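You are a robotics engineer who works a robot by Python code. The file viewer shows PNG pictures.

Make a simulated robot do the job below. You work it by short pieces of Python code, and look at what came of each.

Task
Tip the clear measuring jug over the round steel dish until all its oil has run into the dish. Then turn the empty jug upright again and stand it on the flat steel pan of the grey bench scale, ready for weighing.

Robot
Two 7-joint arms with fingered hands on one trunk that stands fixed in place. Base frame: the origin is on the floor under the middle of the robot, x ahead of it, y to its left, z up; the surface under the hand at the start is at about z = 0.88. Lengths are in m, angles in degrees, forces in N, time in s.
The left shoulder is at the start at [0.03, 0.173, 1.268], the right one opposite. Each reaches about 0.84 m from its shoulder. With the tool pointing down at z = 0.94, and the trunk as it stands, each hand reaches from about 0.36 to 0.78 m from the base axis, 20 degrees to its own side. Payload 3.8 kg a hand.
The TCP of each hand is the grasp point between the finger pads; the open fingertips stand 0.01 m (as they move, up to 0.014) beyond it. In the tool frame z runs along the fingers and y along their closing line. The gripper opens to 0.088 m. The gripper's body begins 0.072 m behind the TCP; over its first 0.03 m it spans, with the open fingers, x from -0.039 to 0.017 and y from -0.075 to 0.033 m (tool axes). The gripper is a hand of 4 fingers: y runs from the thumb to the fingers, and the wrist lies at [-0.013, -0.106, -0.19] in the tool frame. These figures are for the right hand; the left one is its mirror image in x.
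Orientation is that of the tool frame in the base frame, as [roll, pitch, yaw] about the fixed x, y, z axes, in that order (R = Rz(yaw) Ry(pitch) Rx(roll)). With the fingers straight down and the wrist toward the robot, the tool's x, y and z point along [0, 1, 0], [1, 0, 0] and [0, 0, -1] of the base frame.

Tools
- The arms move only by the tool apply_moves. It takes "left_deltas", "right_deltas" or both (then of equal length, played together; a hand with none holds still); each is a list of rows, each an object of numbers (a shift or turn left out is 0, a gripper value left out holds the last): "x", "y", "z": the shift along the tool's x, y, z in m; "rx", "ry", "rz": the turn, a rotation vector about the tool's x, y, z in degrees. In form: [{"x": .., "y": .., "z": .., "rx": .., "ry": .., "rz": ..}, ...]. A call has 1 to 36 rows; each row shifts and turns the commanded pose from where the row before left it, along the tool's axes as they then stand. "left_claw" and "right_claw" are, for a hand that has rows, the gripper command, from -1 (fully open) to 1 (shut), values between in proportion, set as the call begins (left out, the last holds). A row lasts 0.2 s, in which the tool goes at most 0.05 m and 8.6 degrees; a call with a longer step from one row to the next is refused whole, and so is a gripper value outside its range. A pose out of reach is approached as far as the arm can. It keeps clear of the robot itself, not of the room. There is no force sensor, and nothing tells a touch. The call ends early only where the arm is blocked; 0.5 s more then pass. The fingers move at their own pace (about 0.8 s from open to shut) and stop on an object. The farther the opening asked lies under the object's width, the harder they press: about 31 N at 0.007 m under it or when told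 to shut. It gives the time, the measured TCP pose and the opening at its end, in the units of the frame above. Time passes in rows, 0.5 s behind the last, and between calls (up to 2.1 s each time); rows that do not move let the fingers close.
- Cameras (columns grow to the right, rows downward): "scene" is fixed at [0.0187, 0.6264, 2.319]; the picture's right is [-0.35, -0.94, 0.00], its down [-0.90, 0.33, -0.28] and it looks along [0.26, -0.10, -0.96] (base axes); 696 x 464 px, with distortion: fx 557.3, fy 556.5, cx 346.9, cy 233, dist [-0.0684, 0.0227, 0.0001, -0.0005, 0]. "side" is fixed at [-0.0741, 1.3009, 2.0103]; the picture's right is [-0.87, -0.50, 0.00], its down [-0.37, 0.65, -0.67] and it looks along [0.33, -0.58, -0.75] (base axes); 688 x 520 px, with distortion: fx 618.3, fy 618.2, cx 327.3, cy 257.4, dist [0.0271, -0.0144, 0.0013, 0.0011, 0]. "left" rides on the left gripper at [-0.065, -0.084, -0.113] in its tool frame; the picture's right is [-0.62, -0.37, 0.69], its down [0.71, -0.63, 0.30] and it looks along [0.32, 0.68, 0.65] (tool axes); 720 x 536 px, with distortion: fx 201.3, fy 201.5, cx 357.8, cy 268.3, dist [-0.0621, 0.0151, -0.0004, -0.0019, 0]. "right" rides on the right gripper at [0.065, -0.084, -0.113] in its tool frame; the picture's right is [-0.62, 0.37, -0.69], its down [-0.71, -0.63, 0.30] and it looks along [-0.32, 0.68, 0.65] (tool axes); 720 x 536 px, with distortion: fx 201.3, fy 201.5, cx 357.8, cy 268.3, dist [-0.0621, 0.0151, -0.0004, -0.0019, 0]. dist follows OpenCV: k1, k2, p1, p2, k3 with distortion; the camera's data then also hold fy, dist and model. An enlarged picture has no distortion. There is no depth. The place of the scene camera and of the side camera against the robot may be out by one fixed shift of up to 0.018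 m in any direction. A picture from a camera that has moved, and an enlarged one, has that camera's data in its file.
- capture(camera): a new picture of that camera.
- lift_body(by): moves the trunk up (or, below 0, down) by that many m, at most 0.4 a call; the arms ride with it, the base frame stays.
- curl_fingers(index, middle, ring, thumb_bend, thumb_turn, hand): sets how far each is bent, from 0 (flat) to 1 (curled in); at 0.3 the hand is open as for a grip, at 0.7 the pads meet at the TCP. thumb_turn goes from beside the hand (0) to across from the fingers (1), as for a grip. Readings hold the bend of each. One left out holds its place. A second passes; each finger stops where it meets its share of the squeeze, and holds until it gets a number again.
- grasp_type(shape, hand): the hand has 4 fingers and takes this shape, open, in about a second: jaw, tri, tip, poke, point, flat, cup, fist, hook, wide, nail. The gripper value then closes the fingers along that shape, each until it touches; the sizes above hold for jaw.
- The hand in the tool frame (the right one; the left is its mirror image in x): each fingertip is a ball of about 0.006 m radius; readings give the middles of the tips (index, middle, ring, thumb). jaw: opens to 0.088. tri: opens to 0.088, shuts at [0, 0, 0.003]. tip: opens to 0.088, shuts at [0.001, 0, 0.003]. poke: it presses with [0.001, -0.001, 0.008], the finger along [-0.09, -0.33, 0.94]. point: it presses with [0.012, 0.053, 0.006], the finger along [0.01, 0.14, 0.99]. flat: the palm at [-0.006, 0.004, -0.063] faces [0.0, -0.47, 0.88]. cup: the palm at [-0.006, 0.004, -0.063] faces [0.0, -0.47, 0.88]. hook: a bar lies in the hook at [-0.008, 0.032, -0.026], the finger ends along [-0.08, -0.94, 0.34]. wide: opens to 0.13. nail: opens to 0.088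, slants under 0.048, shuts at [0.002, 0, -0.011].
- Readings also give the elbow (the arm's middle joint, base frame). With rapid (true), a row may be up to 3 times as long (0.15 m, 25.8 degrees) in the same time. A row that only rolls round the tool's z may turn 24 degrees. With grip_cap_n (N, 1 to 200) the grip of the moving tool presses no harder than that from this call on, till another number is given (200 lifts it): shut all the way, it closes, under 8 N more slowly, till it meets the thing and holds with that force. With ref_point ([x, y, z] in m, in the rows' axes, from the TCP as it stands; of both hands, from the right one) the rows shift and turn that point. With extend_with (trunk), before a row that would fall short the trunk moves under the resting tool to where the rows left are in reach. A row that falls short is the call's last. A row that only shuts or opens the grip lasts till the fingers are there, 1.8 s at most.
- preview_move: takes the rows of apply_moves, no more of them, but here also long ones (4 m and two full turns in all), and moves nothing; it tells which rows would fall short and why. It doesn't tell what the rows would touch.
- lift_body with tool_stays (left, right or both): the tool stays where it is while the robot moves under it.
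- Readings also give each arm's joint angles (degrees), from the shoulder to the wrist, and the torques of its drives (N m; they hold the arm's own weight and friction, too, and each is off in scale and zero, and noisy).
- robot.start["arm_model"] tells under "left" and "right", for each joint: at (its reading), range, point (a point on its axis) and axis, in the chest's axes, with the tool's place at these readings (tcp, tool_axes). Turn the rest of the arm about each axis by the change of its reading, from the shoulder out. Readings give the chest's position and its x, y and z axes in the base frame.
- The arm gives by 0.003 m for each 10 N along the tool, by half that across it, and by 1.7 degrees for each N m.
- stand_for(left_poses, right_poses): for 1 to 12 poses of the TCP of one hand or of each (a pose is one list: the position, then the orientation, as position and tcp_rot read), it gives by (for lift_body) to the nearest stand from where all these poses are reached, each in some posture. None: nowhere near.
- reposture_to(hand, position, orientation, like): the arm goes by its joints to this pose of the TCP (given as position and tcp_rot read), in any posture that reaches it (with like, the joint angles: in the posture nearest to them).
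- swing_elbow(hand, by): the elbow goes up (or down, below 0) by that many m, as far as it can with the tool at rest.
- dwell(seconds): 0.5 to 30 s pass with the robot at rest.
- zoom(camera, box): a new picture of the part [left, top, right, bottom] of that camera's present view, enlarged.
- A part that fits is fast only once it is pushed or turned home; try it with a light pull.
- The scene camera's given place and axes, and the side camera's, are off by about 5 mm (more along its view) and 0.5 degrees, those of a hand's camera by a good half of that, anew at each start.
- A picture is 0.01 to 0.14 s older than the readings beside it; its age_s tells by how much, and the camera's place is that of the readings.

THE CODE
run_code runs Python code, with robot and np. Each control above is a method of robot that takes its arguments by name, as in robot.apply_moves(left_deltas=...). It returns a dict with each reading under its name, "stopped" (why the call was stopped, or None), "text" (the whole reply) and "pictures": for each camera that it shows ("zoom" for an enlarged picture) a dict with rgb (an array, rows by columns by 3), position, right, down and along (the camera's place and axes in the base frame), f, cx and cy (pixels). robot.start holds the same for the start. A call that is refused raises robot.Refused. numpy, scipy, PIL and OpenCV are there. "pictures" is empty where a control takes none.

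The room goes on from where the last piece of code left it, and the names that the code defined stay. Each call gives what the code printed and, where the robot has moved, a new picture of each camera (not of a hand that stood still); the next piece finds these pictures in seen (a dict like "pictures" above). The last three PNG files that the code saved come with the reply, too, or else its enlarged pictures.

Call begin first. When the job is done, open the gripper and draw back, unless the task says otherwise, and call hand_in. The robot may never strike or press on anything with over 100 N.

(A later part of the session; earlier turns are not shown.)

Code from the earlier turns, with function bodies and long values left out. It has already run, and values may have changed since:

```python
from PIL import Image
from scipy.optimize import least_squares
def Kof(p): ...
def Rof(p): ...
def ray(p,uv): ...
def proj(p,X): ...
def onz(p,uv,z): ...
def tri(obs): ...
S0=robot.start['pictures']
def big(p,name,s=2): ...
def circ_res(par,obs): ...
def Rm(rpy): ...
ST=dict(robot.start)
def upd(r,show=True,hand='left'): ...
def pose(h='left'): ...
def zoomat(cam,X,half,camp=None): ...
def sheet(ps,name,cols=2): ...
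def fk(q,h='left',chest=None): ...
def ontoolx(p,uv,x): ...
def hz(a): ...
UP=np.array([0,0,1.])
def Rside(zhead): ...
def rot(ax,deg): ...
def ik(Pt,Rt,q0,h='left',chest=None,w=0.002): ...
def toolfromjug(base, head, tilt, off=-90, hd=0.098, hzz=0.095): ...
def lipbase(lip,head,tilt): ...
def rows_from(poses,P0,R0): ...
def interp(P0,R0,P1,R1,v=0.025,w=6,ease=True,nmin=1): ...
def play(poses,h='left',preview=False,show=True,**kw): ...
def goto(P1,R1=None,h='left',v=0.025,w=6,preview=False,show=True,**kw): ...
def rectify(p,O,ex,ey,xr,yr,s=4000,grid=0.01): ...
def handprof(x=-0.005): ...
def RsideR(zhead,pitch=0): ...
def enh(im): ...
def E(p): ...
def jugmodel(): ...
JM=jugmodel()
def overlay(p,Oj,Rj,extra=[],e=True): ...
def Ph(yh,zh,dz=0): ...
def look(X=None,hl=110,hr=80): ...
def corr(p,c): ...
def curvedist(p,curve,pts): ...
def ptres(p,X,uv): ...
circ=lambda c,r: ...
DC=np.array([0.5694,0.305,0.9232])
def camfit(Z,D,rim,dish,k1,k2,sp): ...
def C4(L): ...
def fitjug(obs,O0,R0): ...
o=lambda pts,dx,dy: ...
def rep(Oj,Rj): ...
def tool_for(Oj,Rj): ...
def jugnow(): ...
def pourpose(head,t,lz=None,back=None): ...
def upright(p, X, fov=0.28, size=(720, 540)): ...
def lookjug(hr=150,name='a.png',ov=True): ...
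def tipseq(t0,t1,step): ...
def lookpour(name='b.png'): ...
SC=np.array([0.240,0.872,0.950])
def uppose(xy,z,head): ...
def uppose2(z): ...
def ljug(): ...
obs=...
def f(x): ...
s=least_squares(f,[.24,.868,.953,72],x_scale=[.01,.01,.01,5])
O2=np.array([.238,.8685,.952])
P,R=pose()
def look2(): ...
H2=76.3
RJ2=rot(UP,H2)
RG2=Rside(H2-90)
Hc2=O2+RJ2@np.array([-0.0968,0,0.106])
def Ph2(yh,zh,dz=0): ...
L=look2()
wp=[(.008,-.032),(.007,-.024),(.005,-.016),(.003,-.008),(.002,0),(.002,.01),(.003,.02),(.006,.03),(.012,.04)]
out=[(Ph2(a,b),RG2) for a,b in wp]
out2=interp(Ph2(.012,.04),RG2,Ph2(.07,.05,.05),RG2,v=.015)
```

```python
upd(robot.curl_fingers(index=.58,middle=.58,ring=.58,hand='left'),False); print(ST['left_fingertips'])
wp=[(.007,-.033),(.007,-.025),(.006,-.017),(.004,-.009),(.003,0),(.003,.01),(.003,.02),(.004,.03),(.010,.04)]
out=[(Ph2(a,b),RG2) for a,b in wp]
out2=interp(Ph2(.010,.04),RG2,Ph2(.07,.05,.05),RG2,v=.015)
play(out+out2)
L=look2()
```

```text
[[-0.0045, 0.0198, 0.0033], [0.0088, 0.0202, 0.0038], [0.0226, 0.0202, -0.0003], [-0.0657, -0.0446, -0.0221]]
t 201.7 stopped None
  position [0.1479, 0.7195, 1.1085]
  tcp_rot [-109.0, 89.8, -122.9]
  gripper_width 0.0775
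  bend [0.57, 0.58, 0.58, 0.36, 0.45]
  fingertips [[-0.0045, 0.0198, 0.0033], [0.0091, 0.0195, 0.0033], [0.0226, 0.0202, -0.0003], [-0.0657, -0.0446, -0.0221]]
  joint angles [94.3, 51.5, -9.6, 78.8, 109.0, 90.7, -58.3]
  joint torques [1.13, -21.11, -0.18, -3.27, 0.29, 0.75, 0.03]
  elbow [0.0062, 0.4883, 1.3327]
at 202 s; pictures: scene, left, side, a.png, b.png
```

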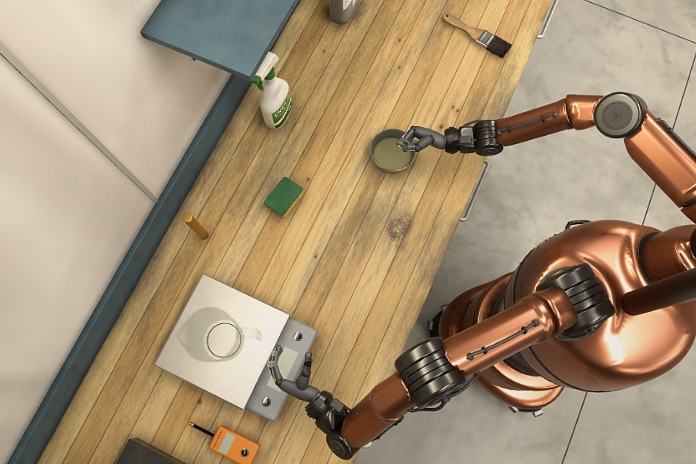

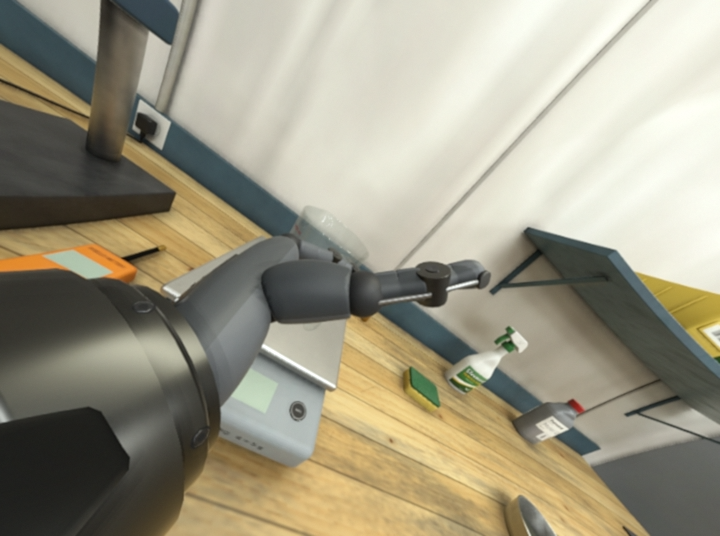

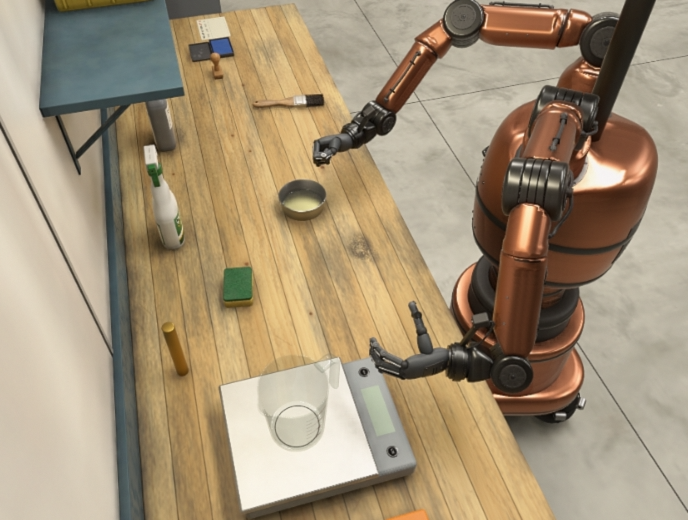

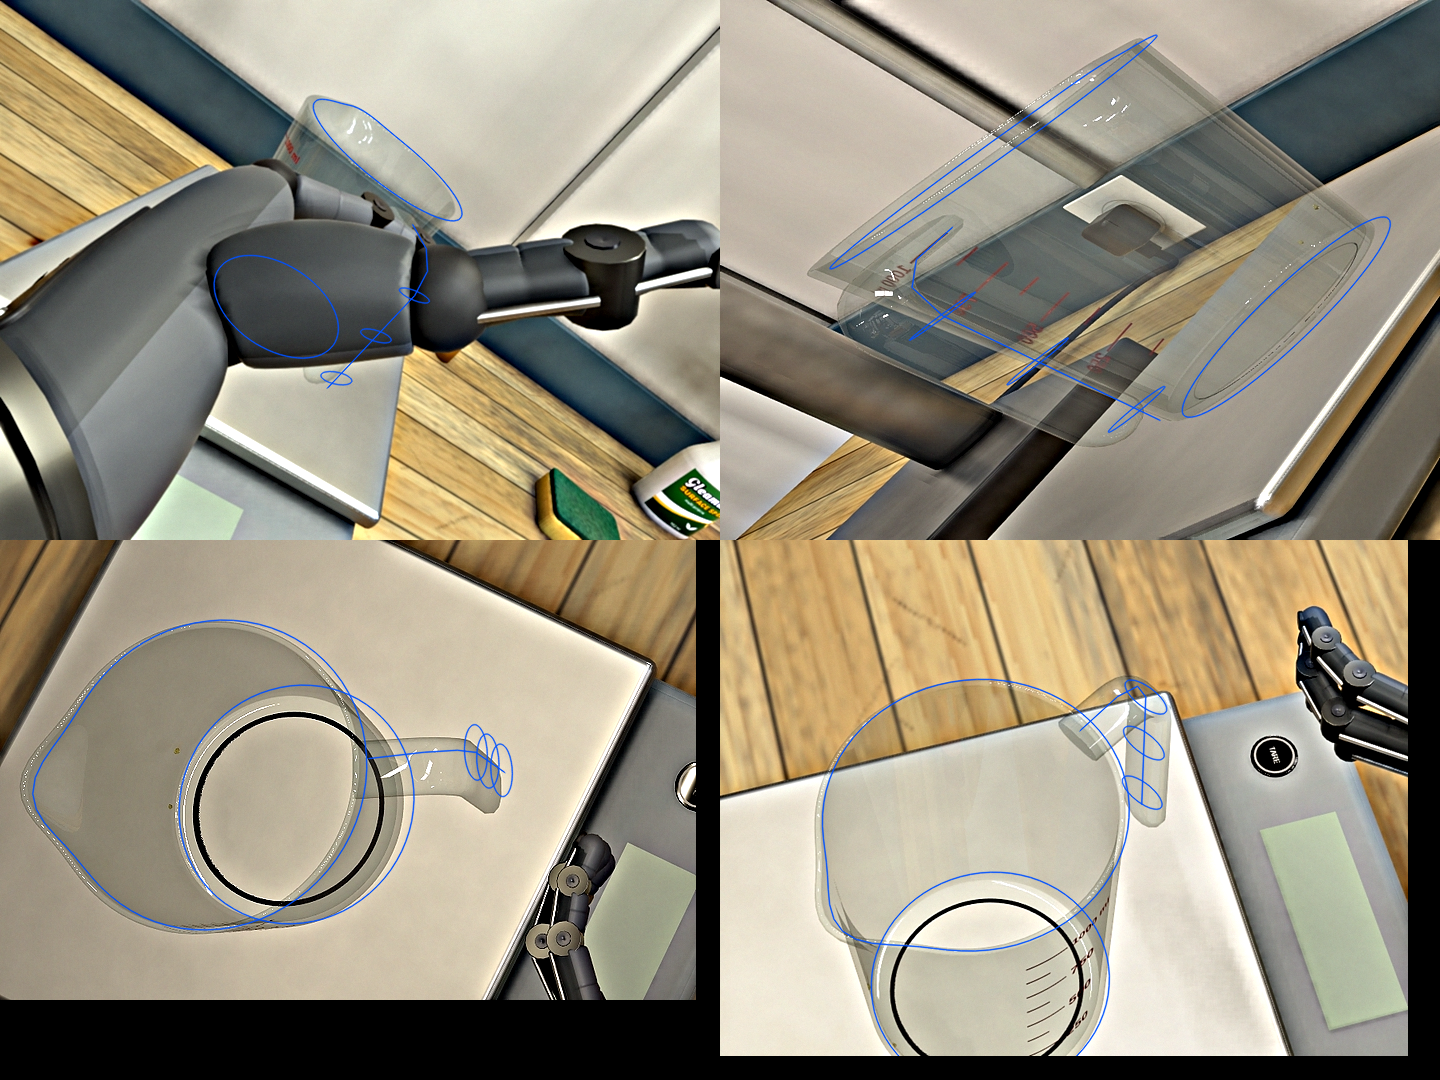

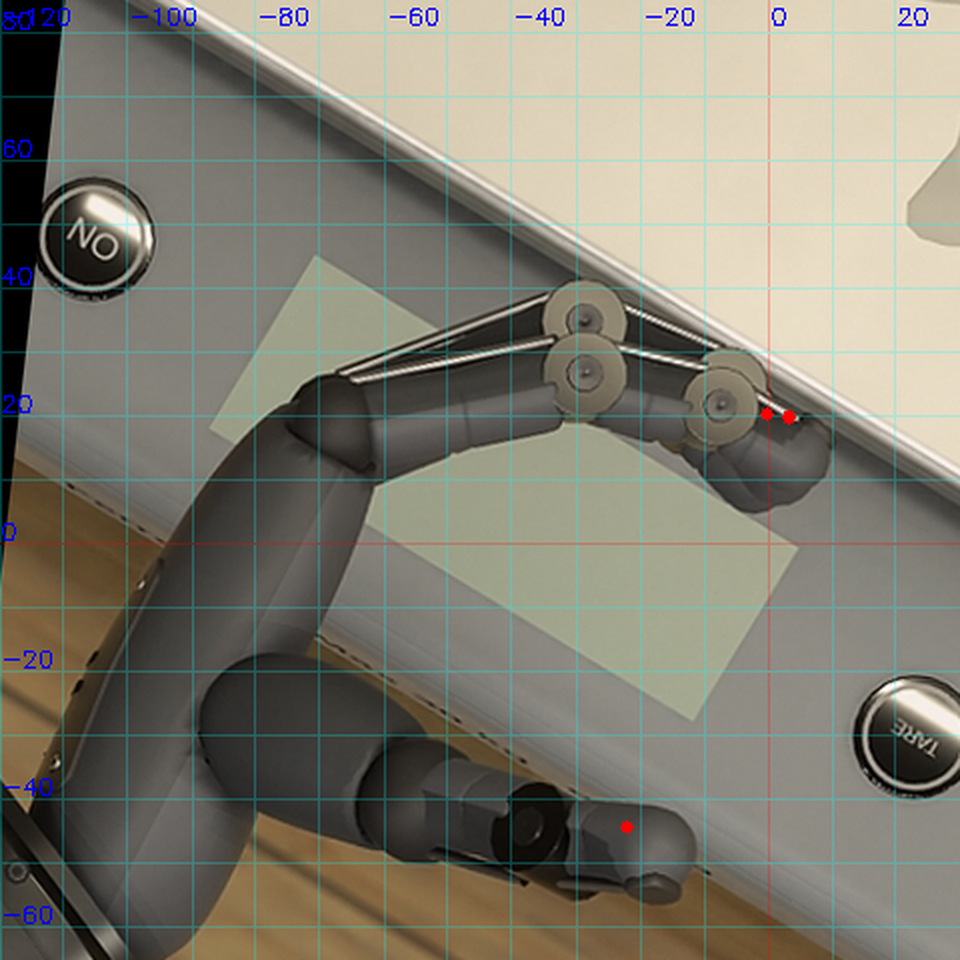

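```python
r=goto([0.25,0.55,1.20],Rside(-22),preview=True)
if 'every row' in r['text']: goto([0.25,0.55,1.20],Rside(-22),show=False)
upd(robot.grasp_type(shape='jaw',hand='left'),False)
r=goto([0.57,0.02,1.18],RsideR(85,25),h='right',preview=True)
if 'every row' in r['text']: goto([0.57,0.02,1.18],RsideR(85,25),h='right',show=False)
upd(robot.grasp_type(shape='jaw',hand='right'),False)
upd(robot.dwell(seconds=3),False)
print(ST['left_position'],ST['left_gripper_width'],ST['right_position'],ST['right_gripper_width'])
sheet([zoomat('scene',SC+[0,0,.05],90),zoomat('side',SC+[0,0,.05],110),zoomat('scene',DC,80),zoomat('side',DC,80)],'a.png')
a=robot.capture(camera='scene')['pictures']['scene']['rgb'].astype(int);b=robot.capture(camera='side')['pictures']['side']['rgb'].astype(int)
sheet([np.clip(128+(a-S0['scene']['rgb']),0,255).astype('uint8'),np.clip(128+(b-S0['side']['rgb']),0,255).astype('uint8')],'b.png')
```

```text
every row is in reach
left fingertips at the last pose, as now bent (base frame): [[0.262, 0.567, 1.205], [0.261, 0.568, 1.191], [0.258, 0.569, 1.177], [0.213, 0.517, 1.265]]
every row is in reach
right fingertips at the last pose, as now bent (base frame): [[0.562, -0.019, 1.204], [0.56, -0.025, 1.192], [0.557, -0.034, 1.183], [0.584, 0.012, 1.201]]
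[0.2488, 0.5504, 1.1992] 0.0858 [0.5696, 0.0214, 1.1794] 0.0819
at 216 s; pictures: scene, right, left, side, a.png, b.png
```

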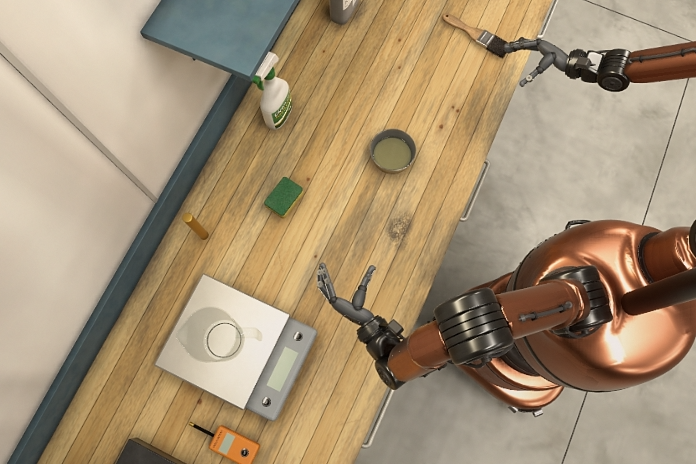

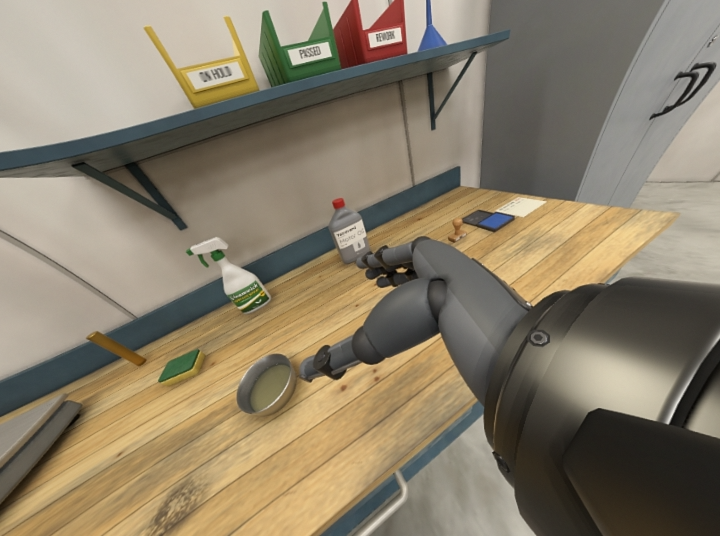

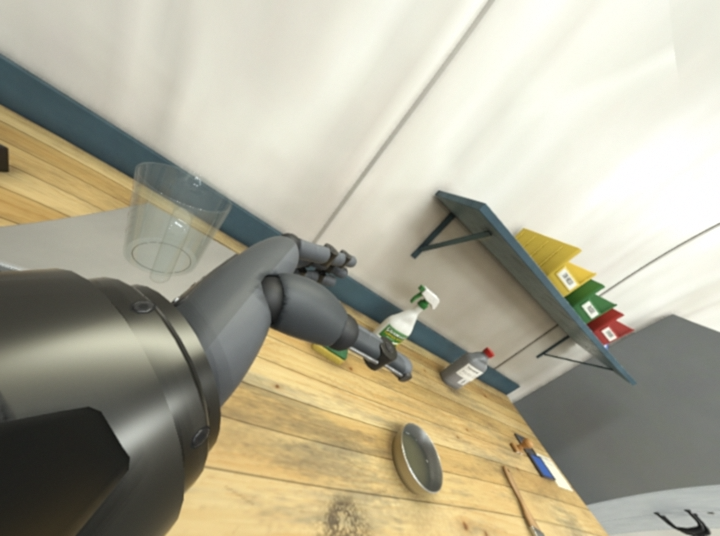

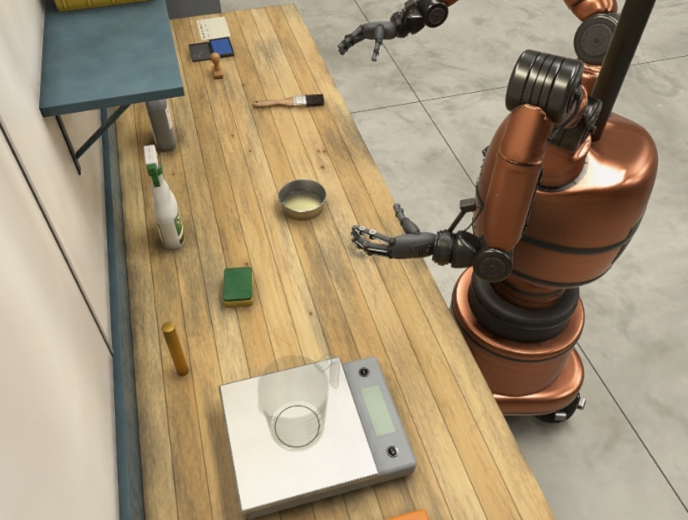

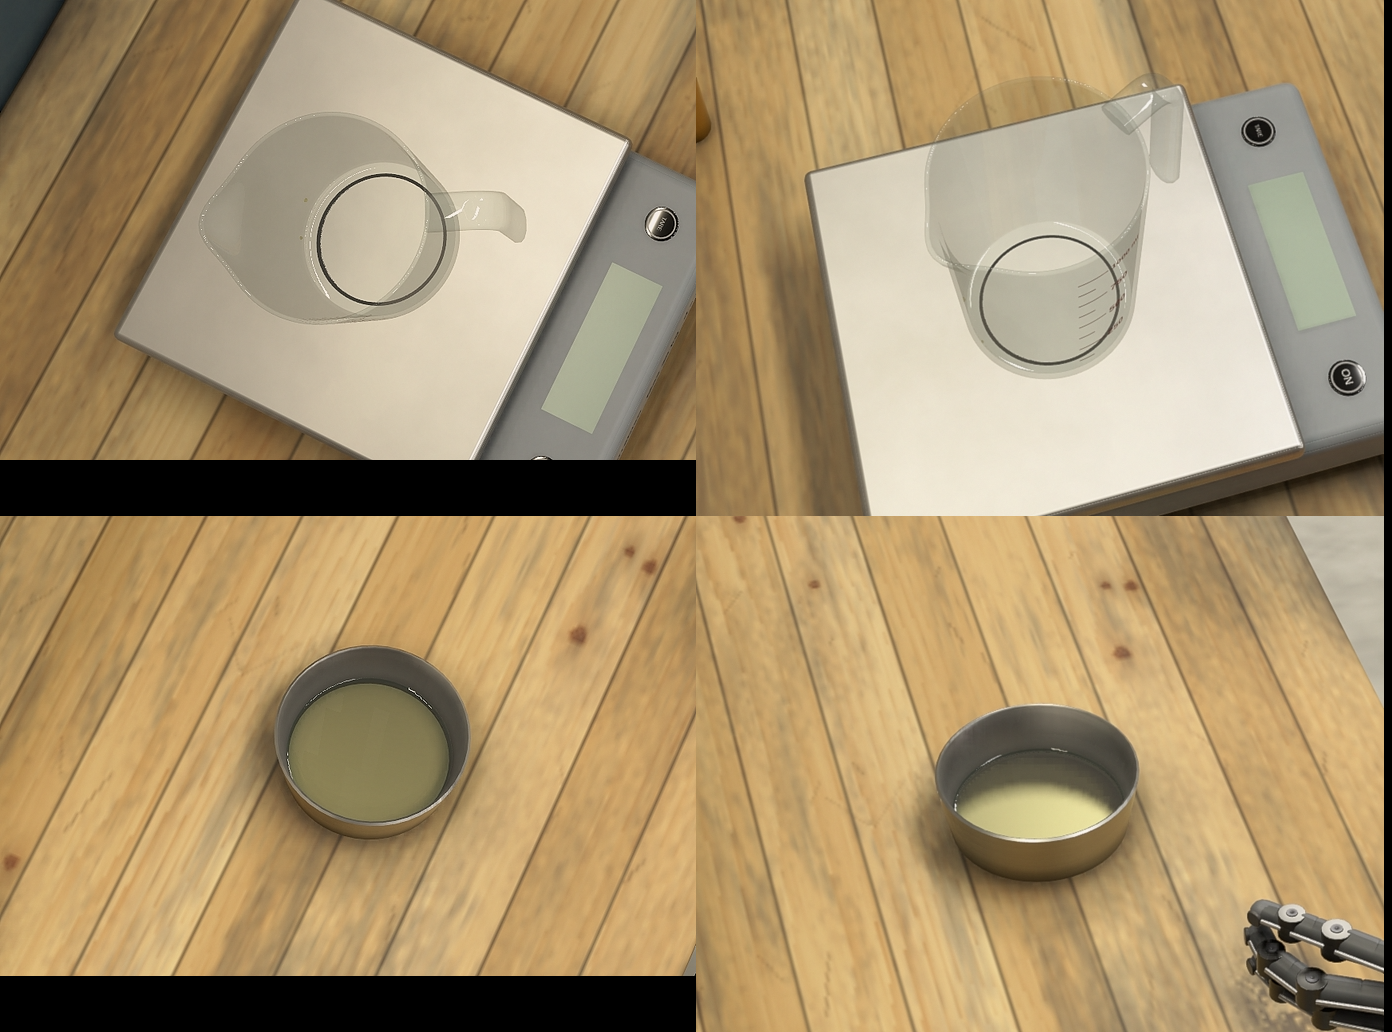

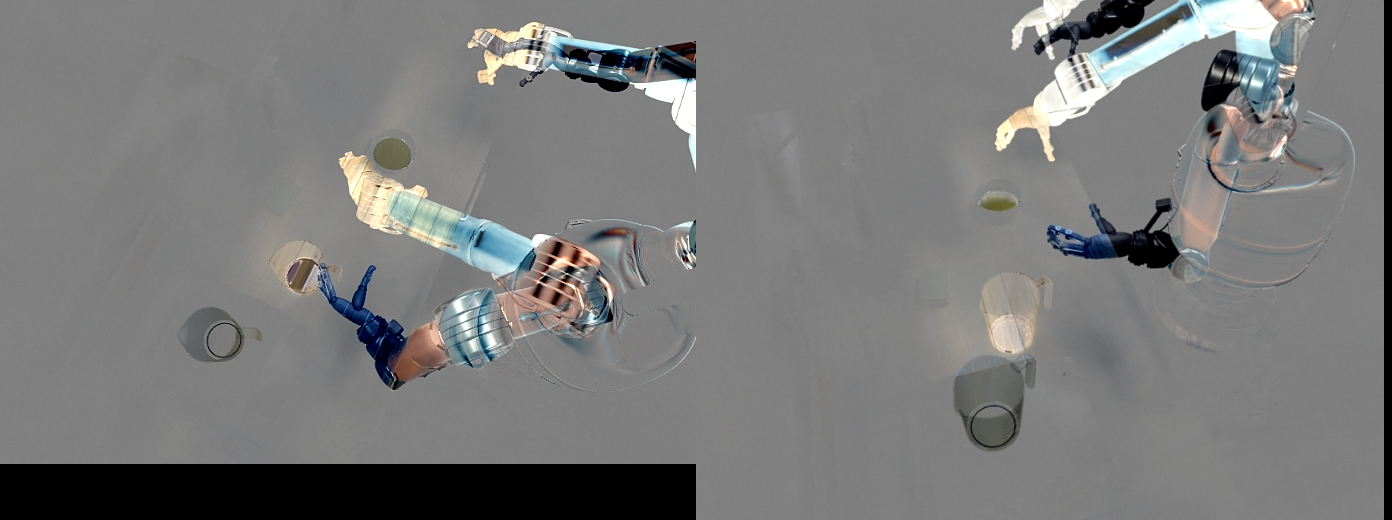

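Request:
hand_in()

```text
Handed in.
```

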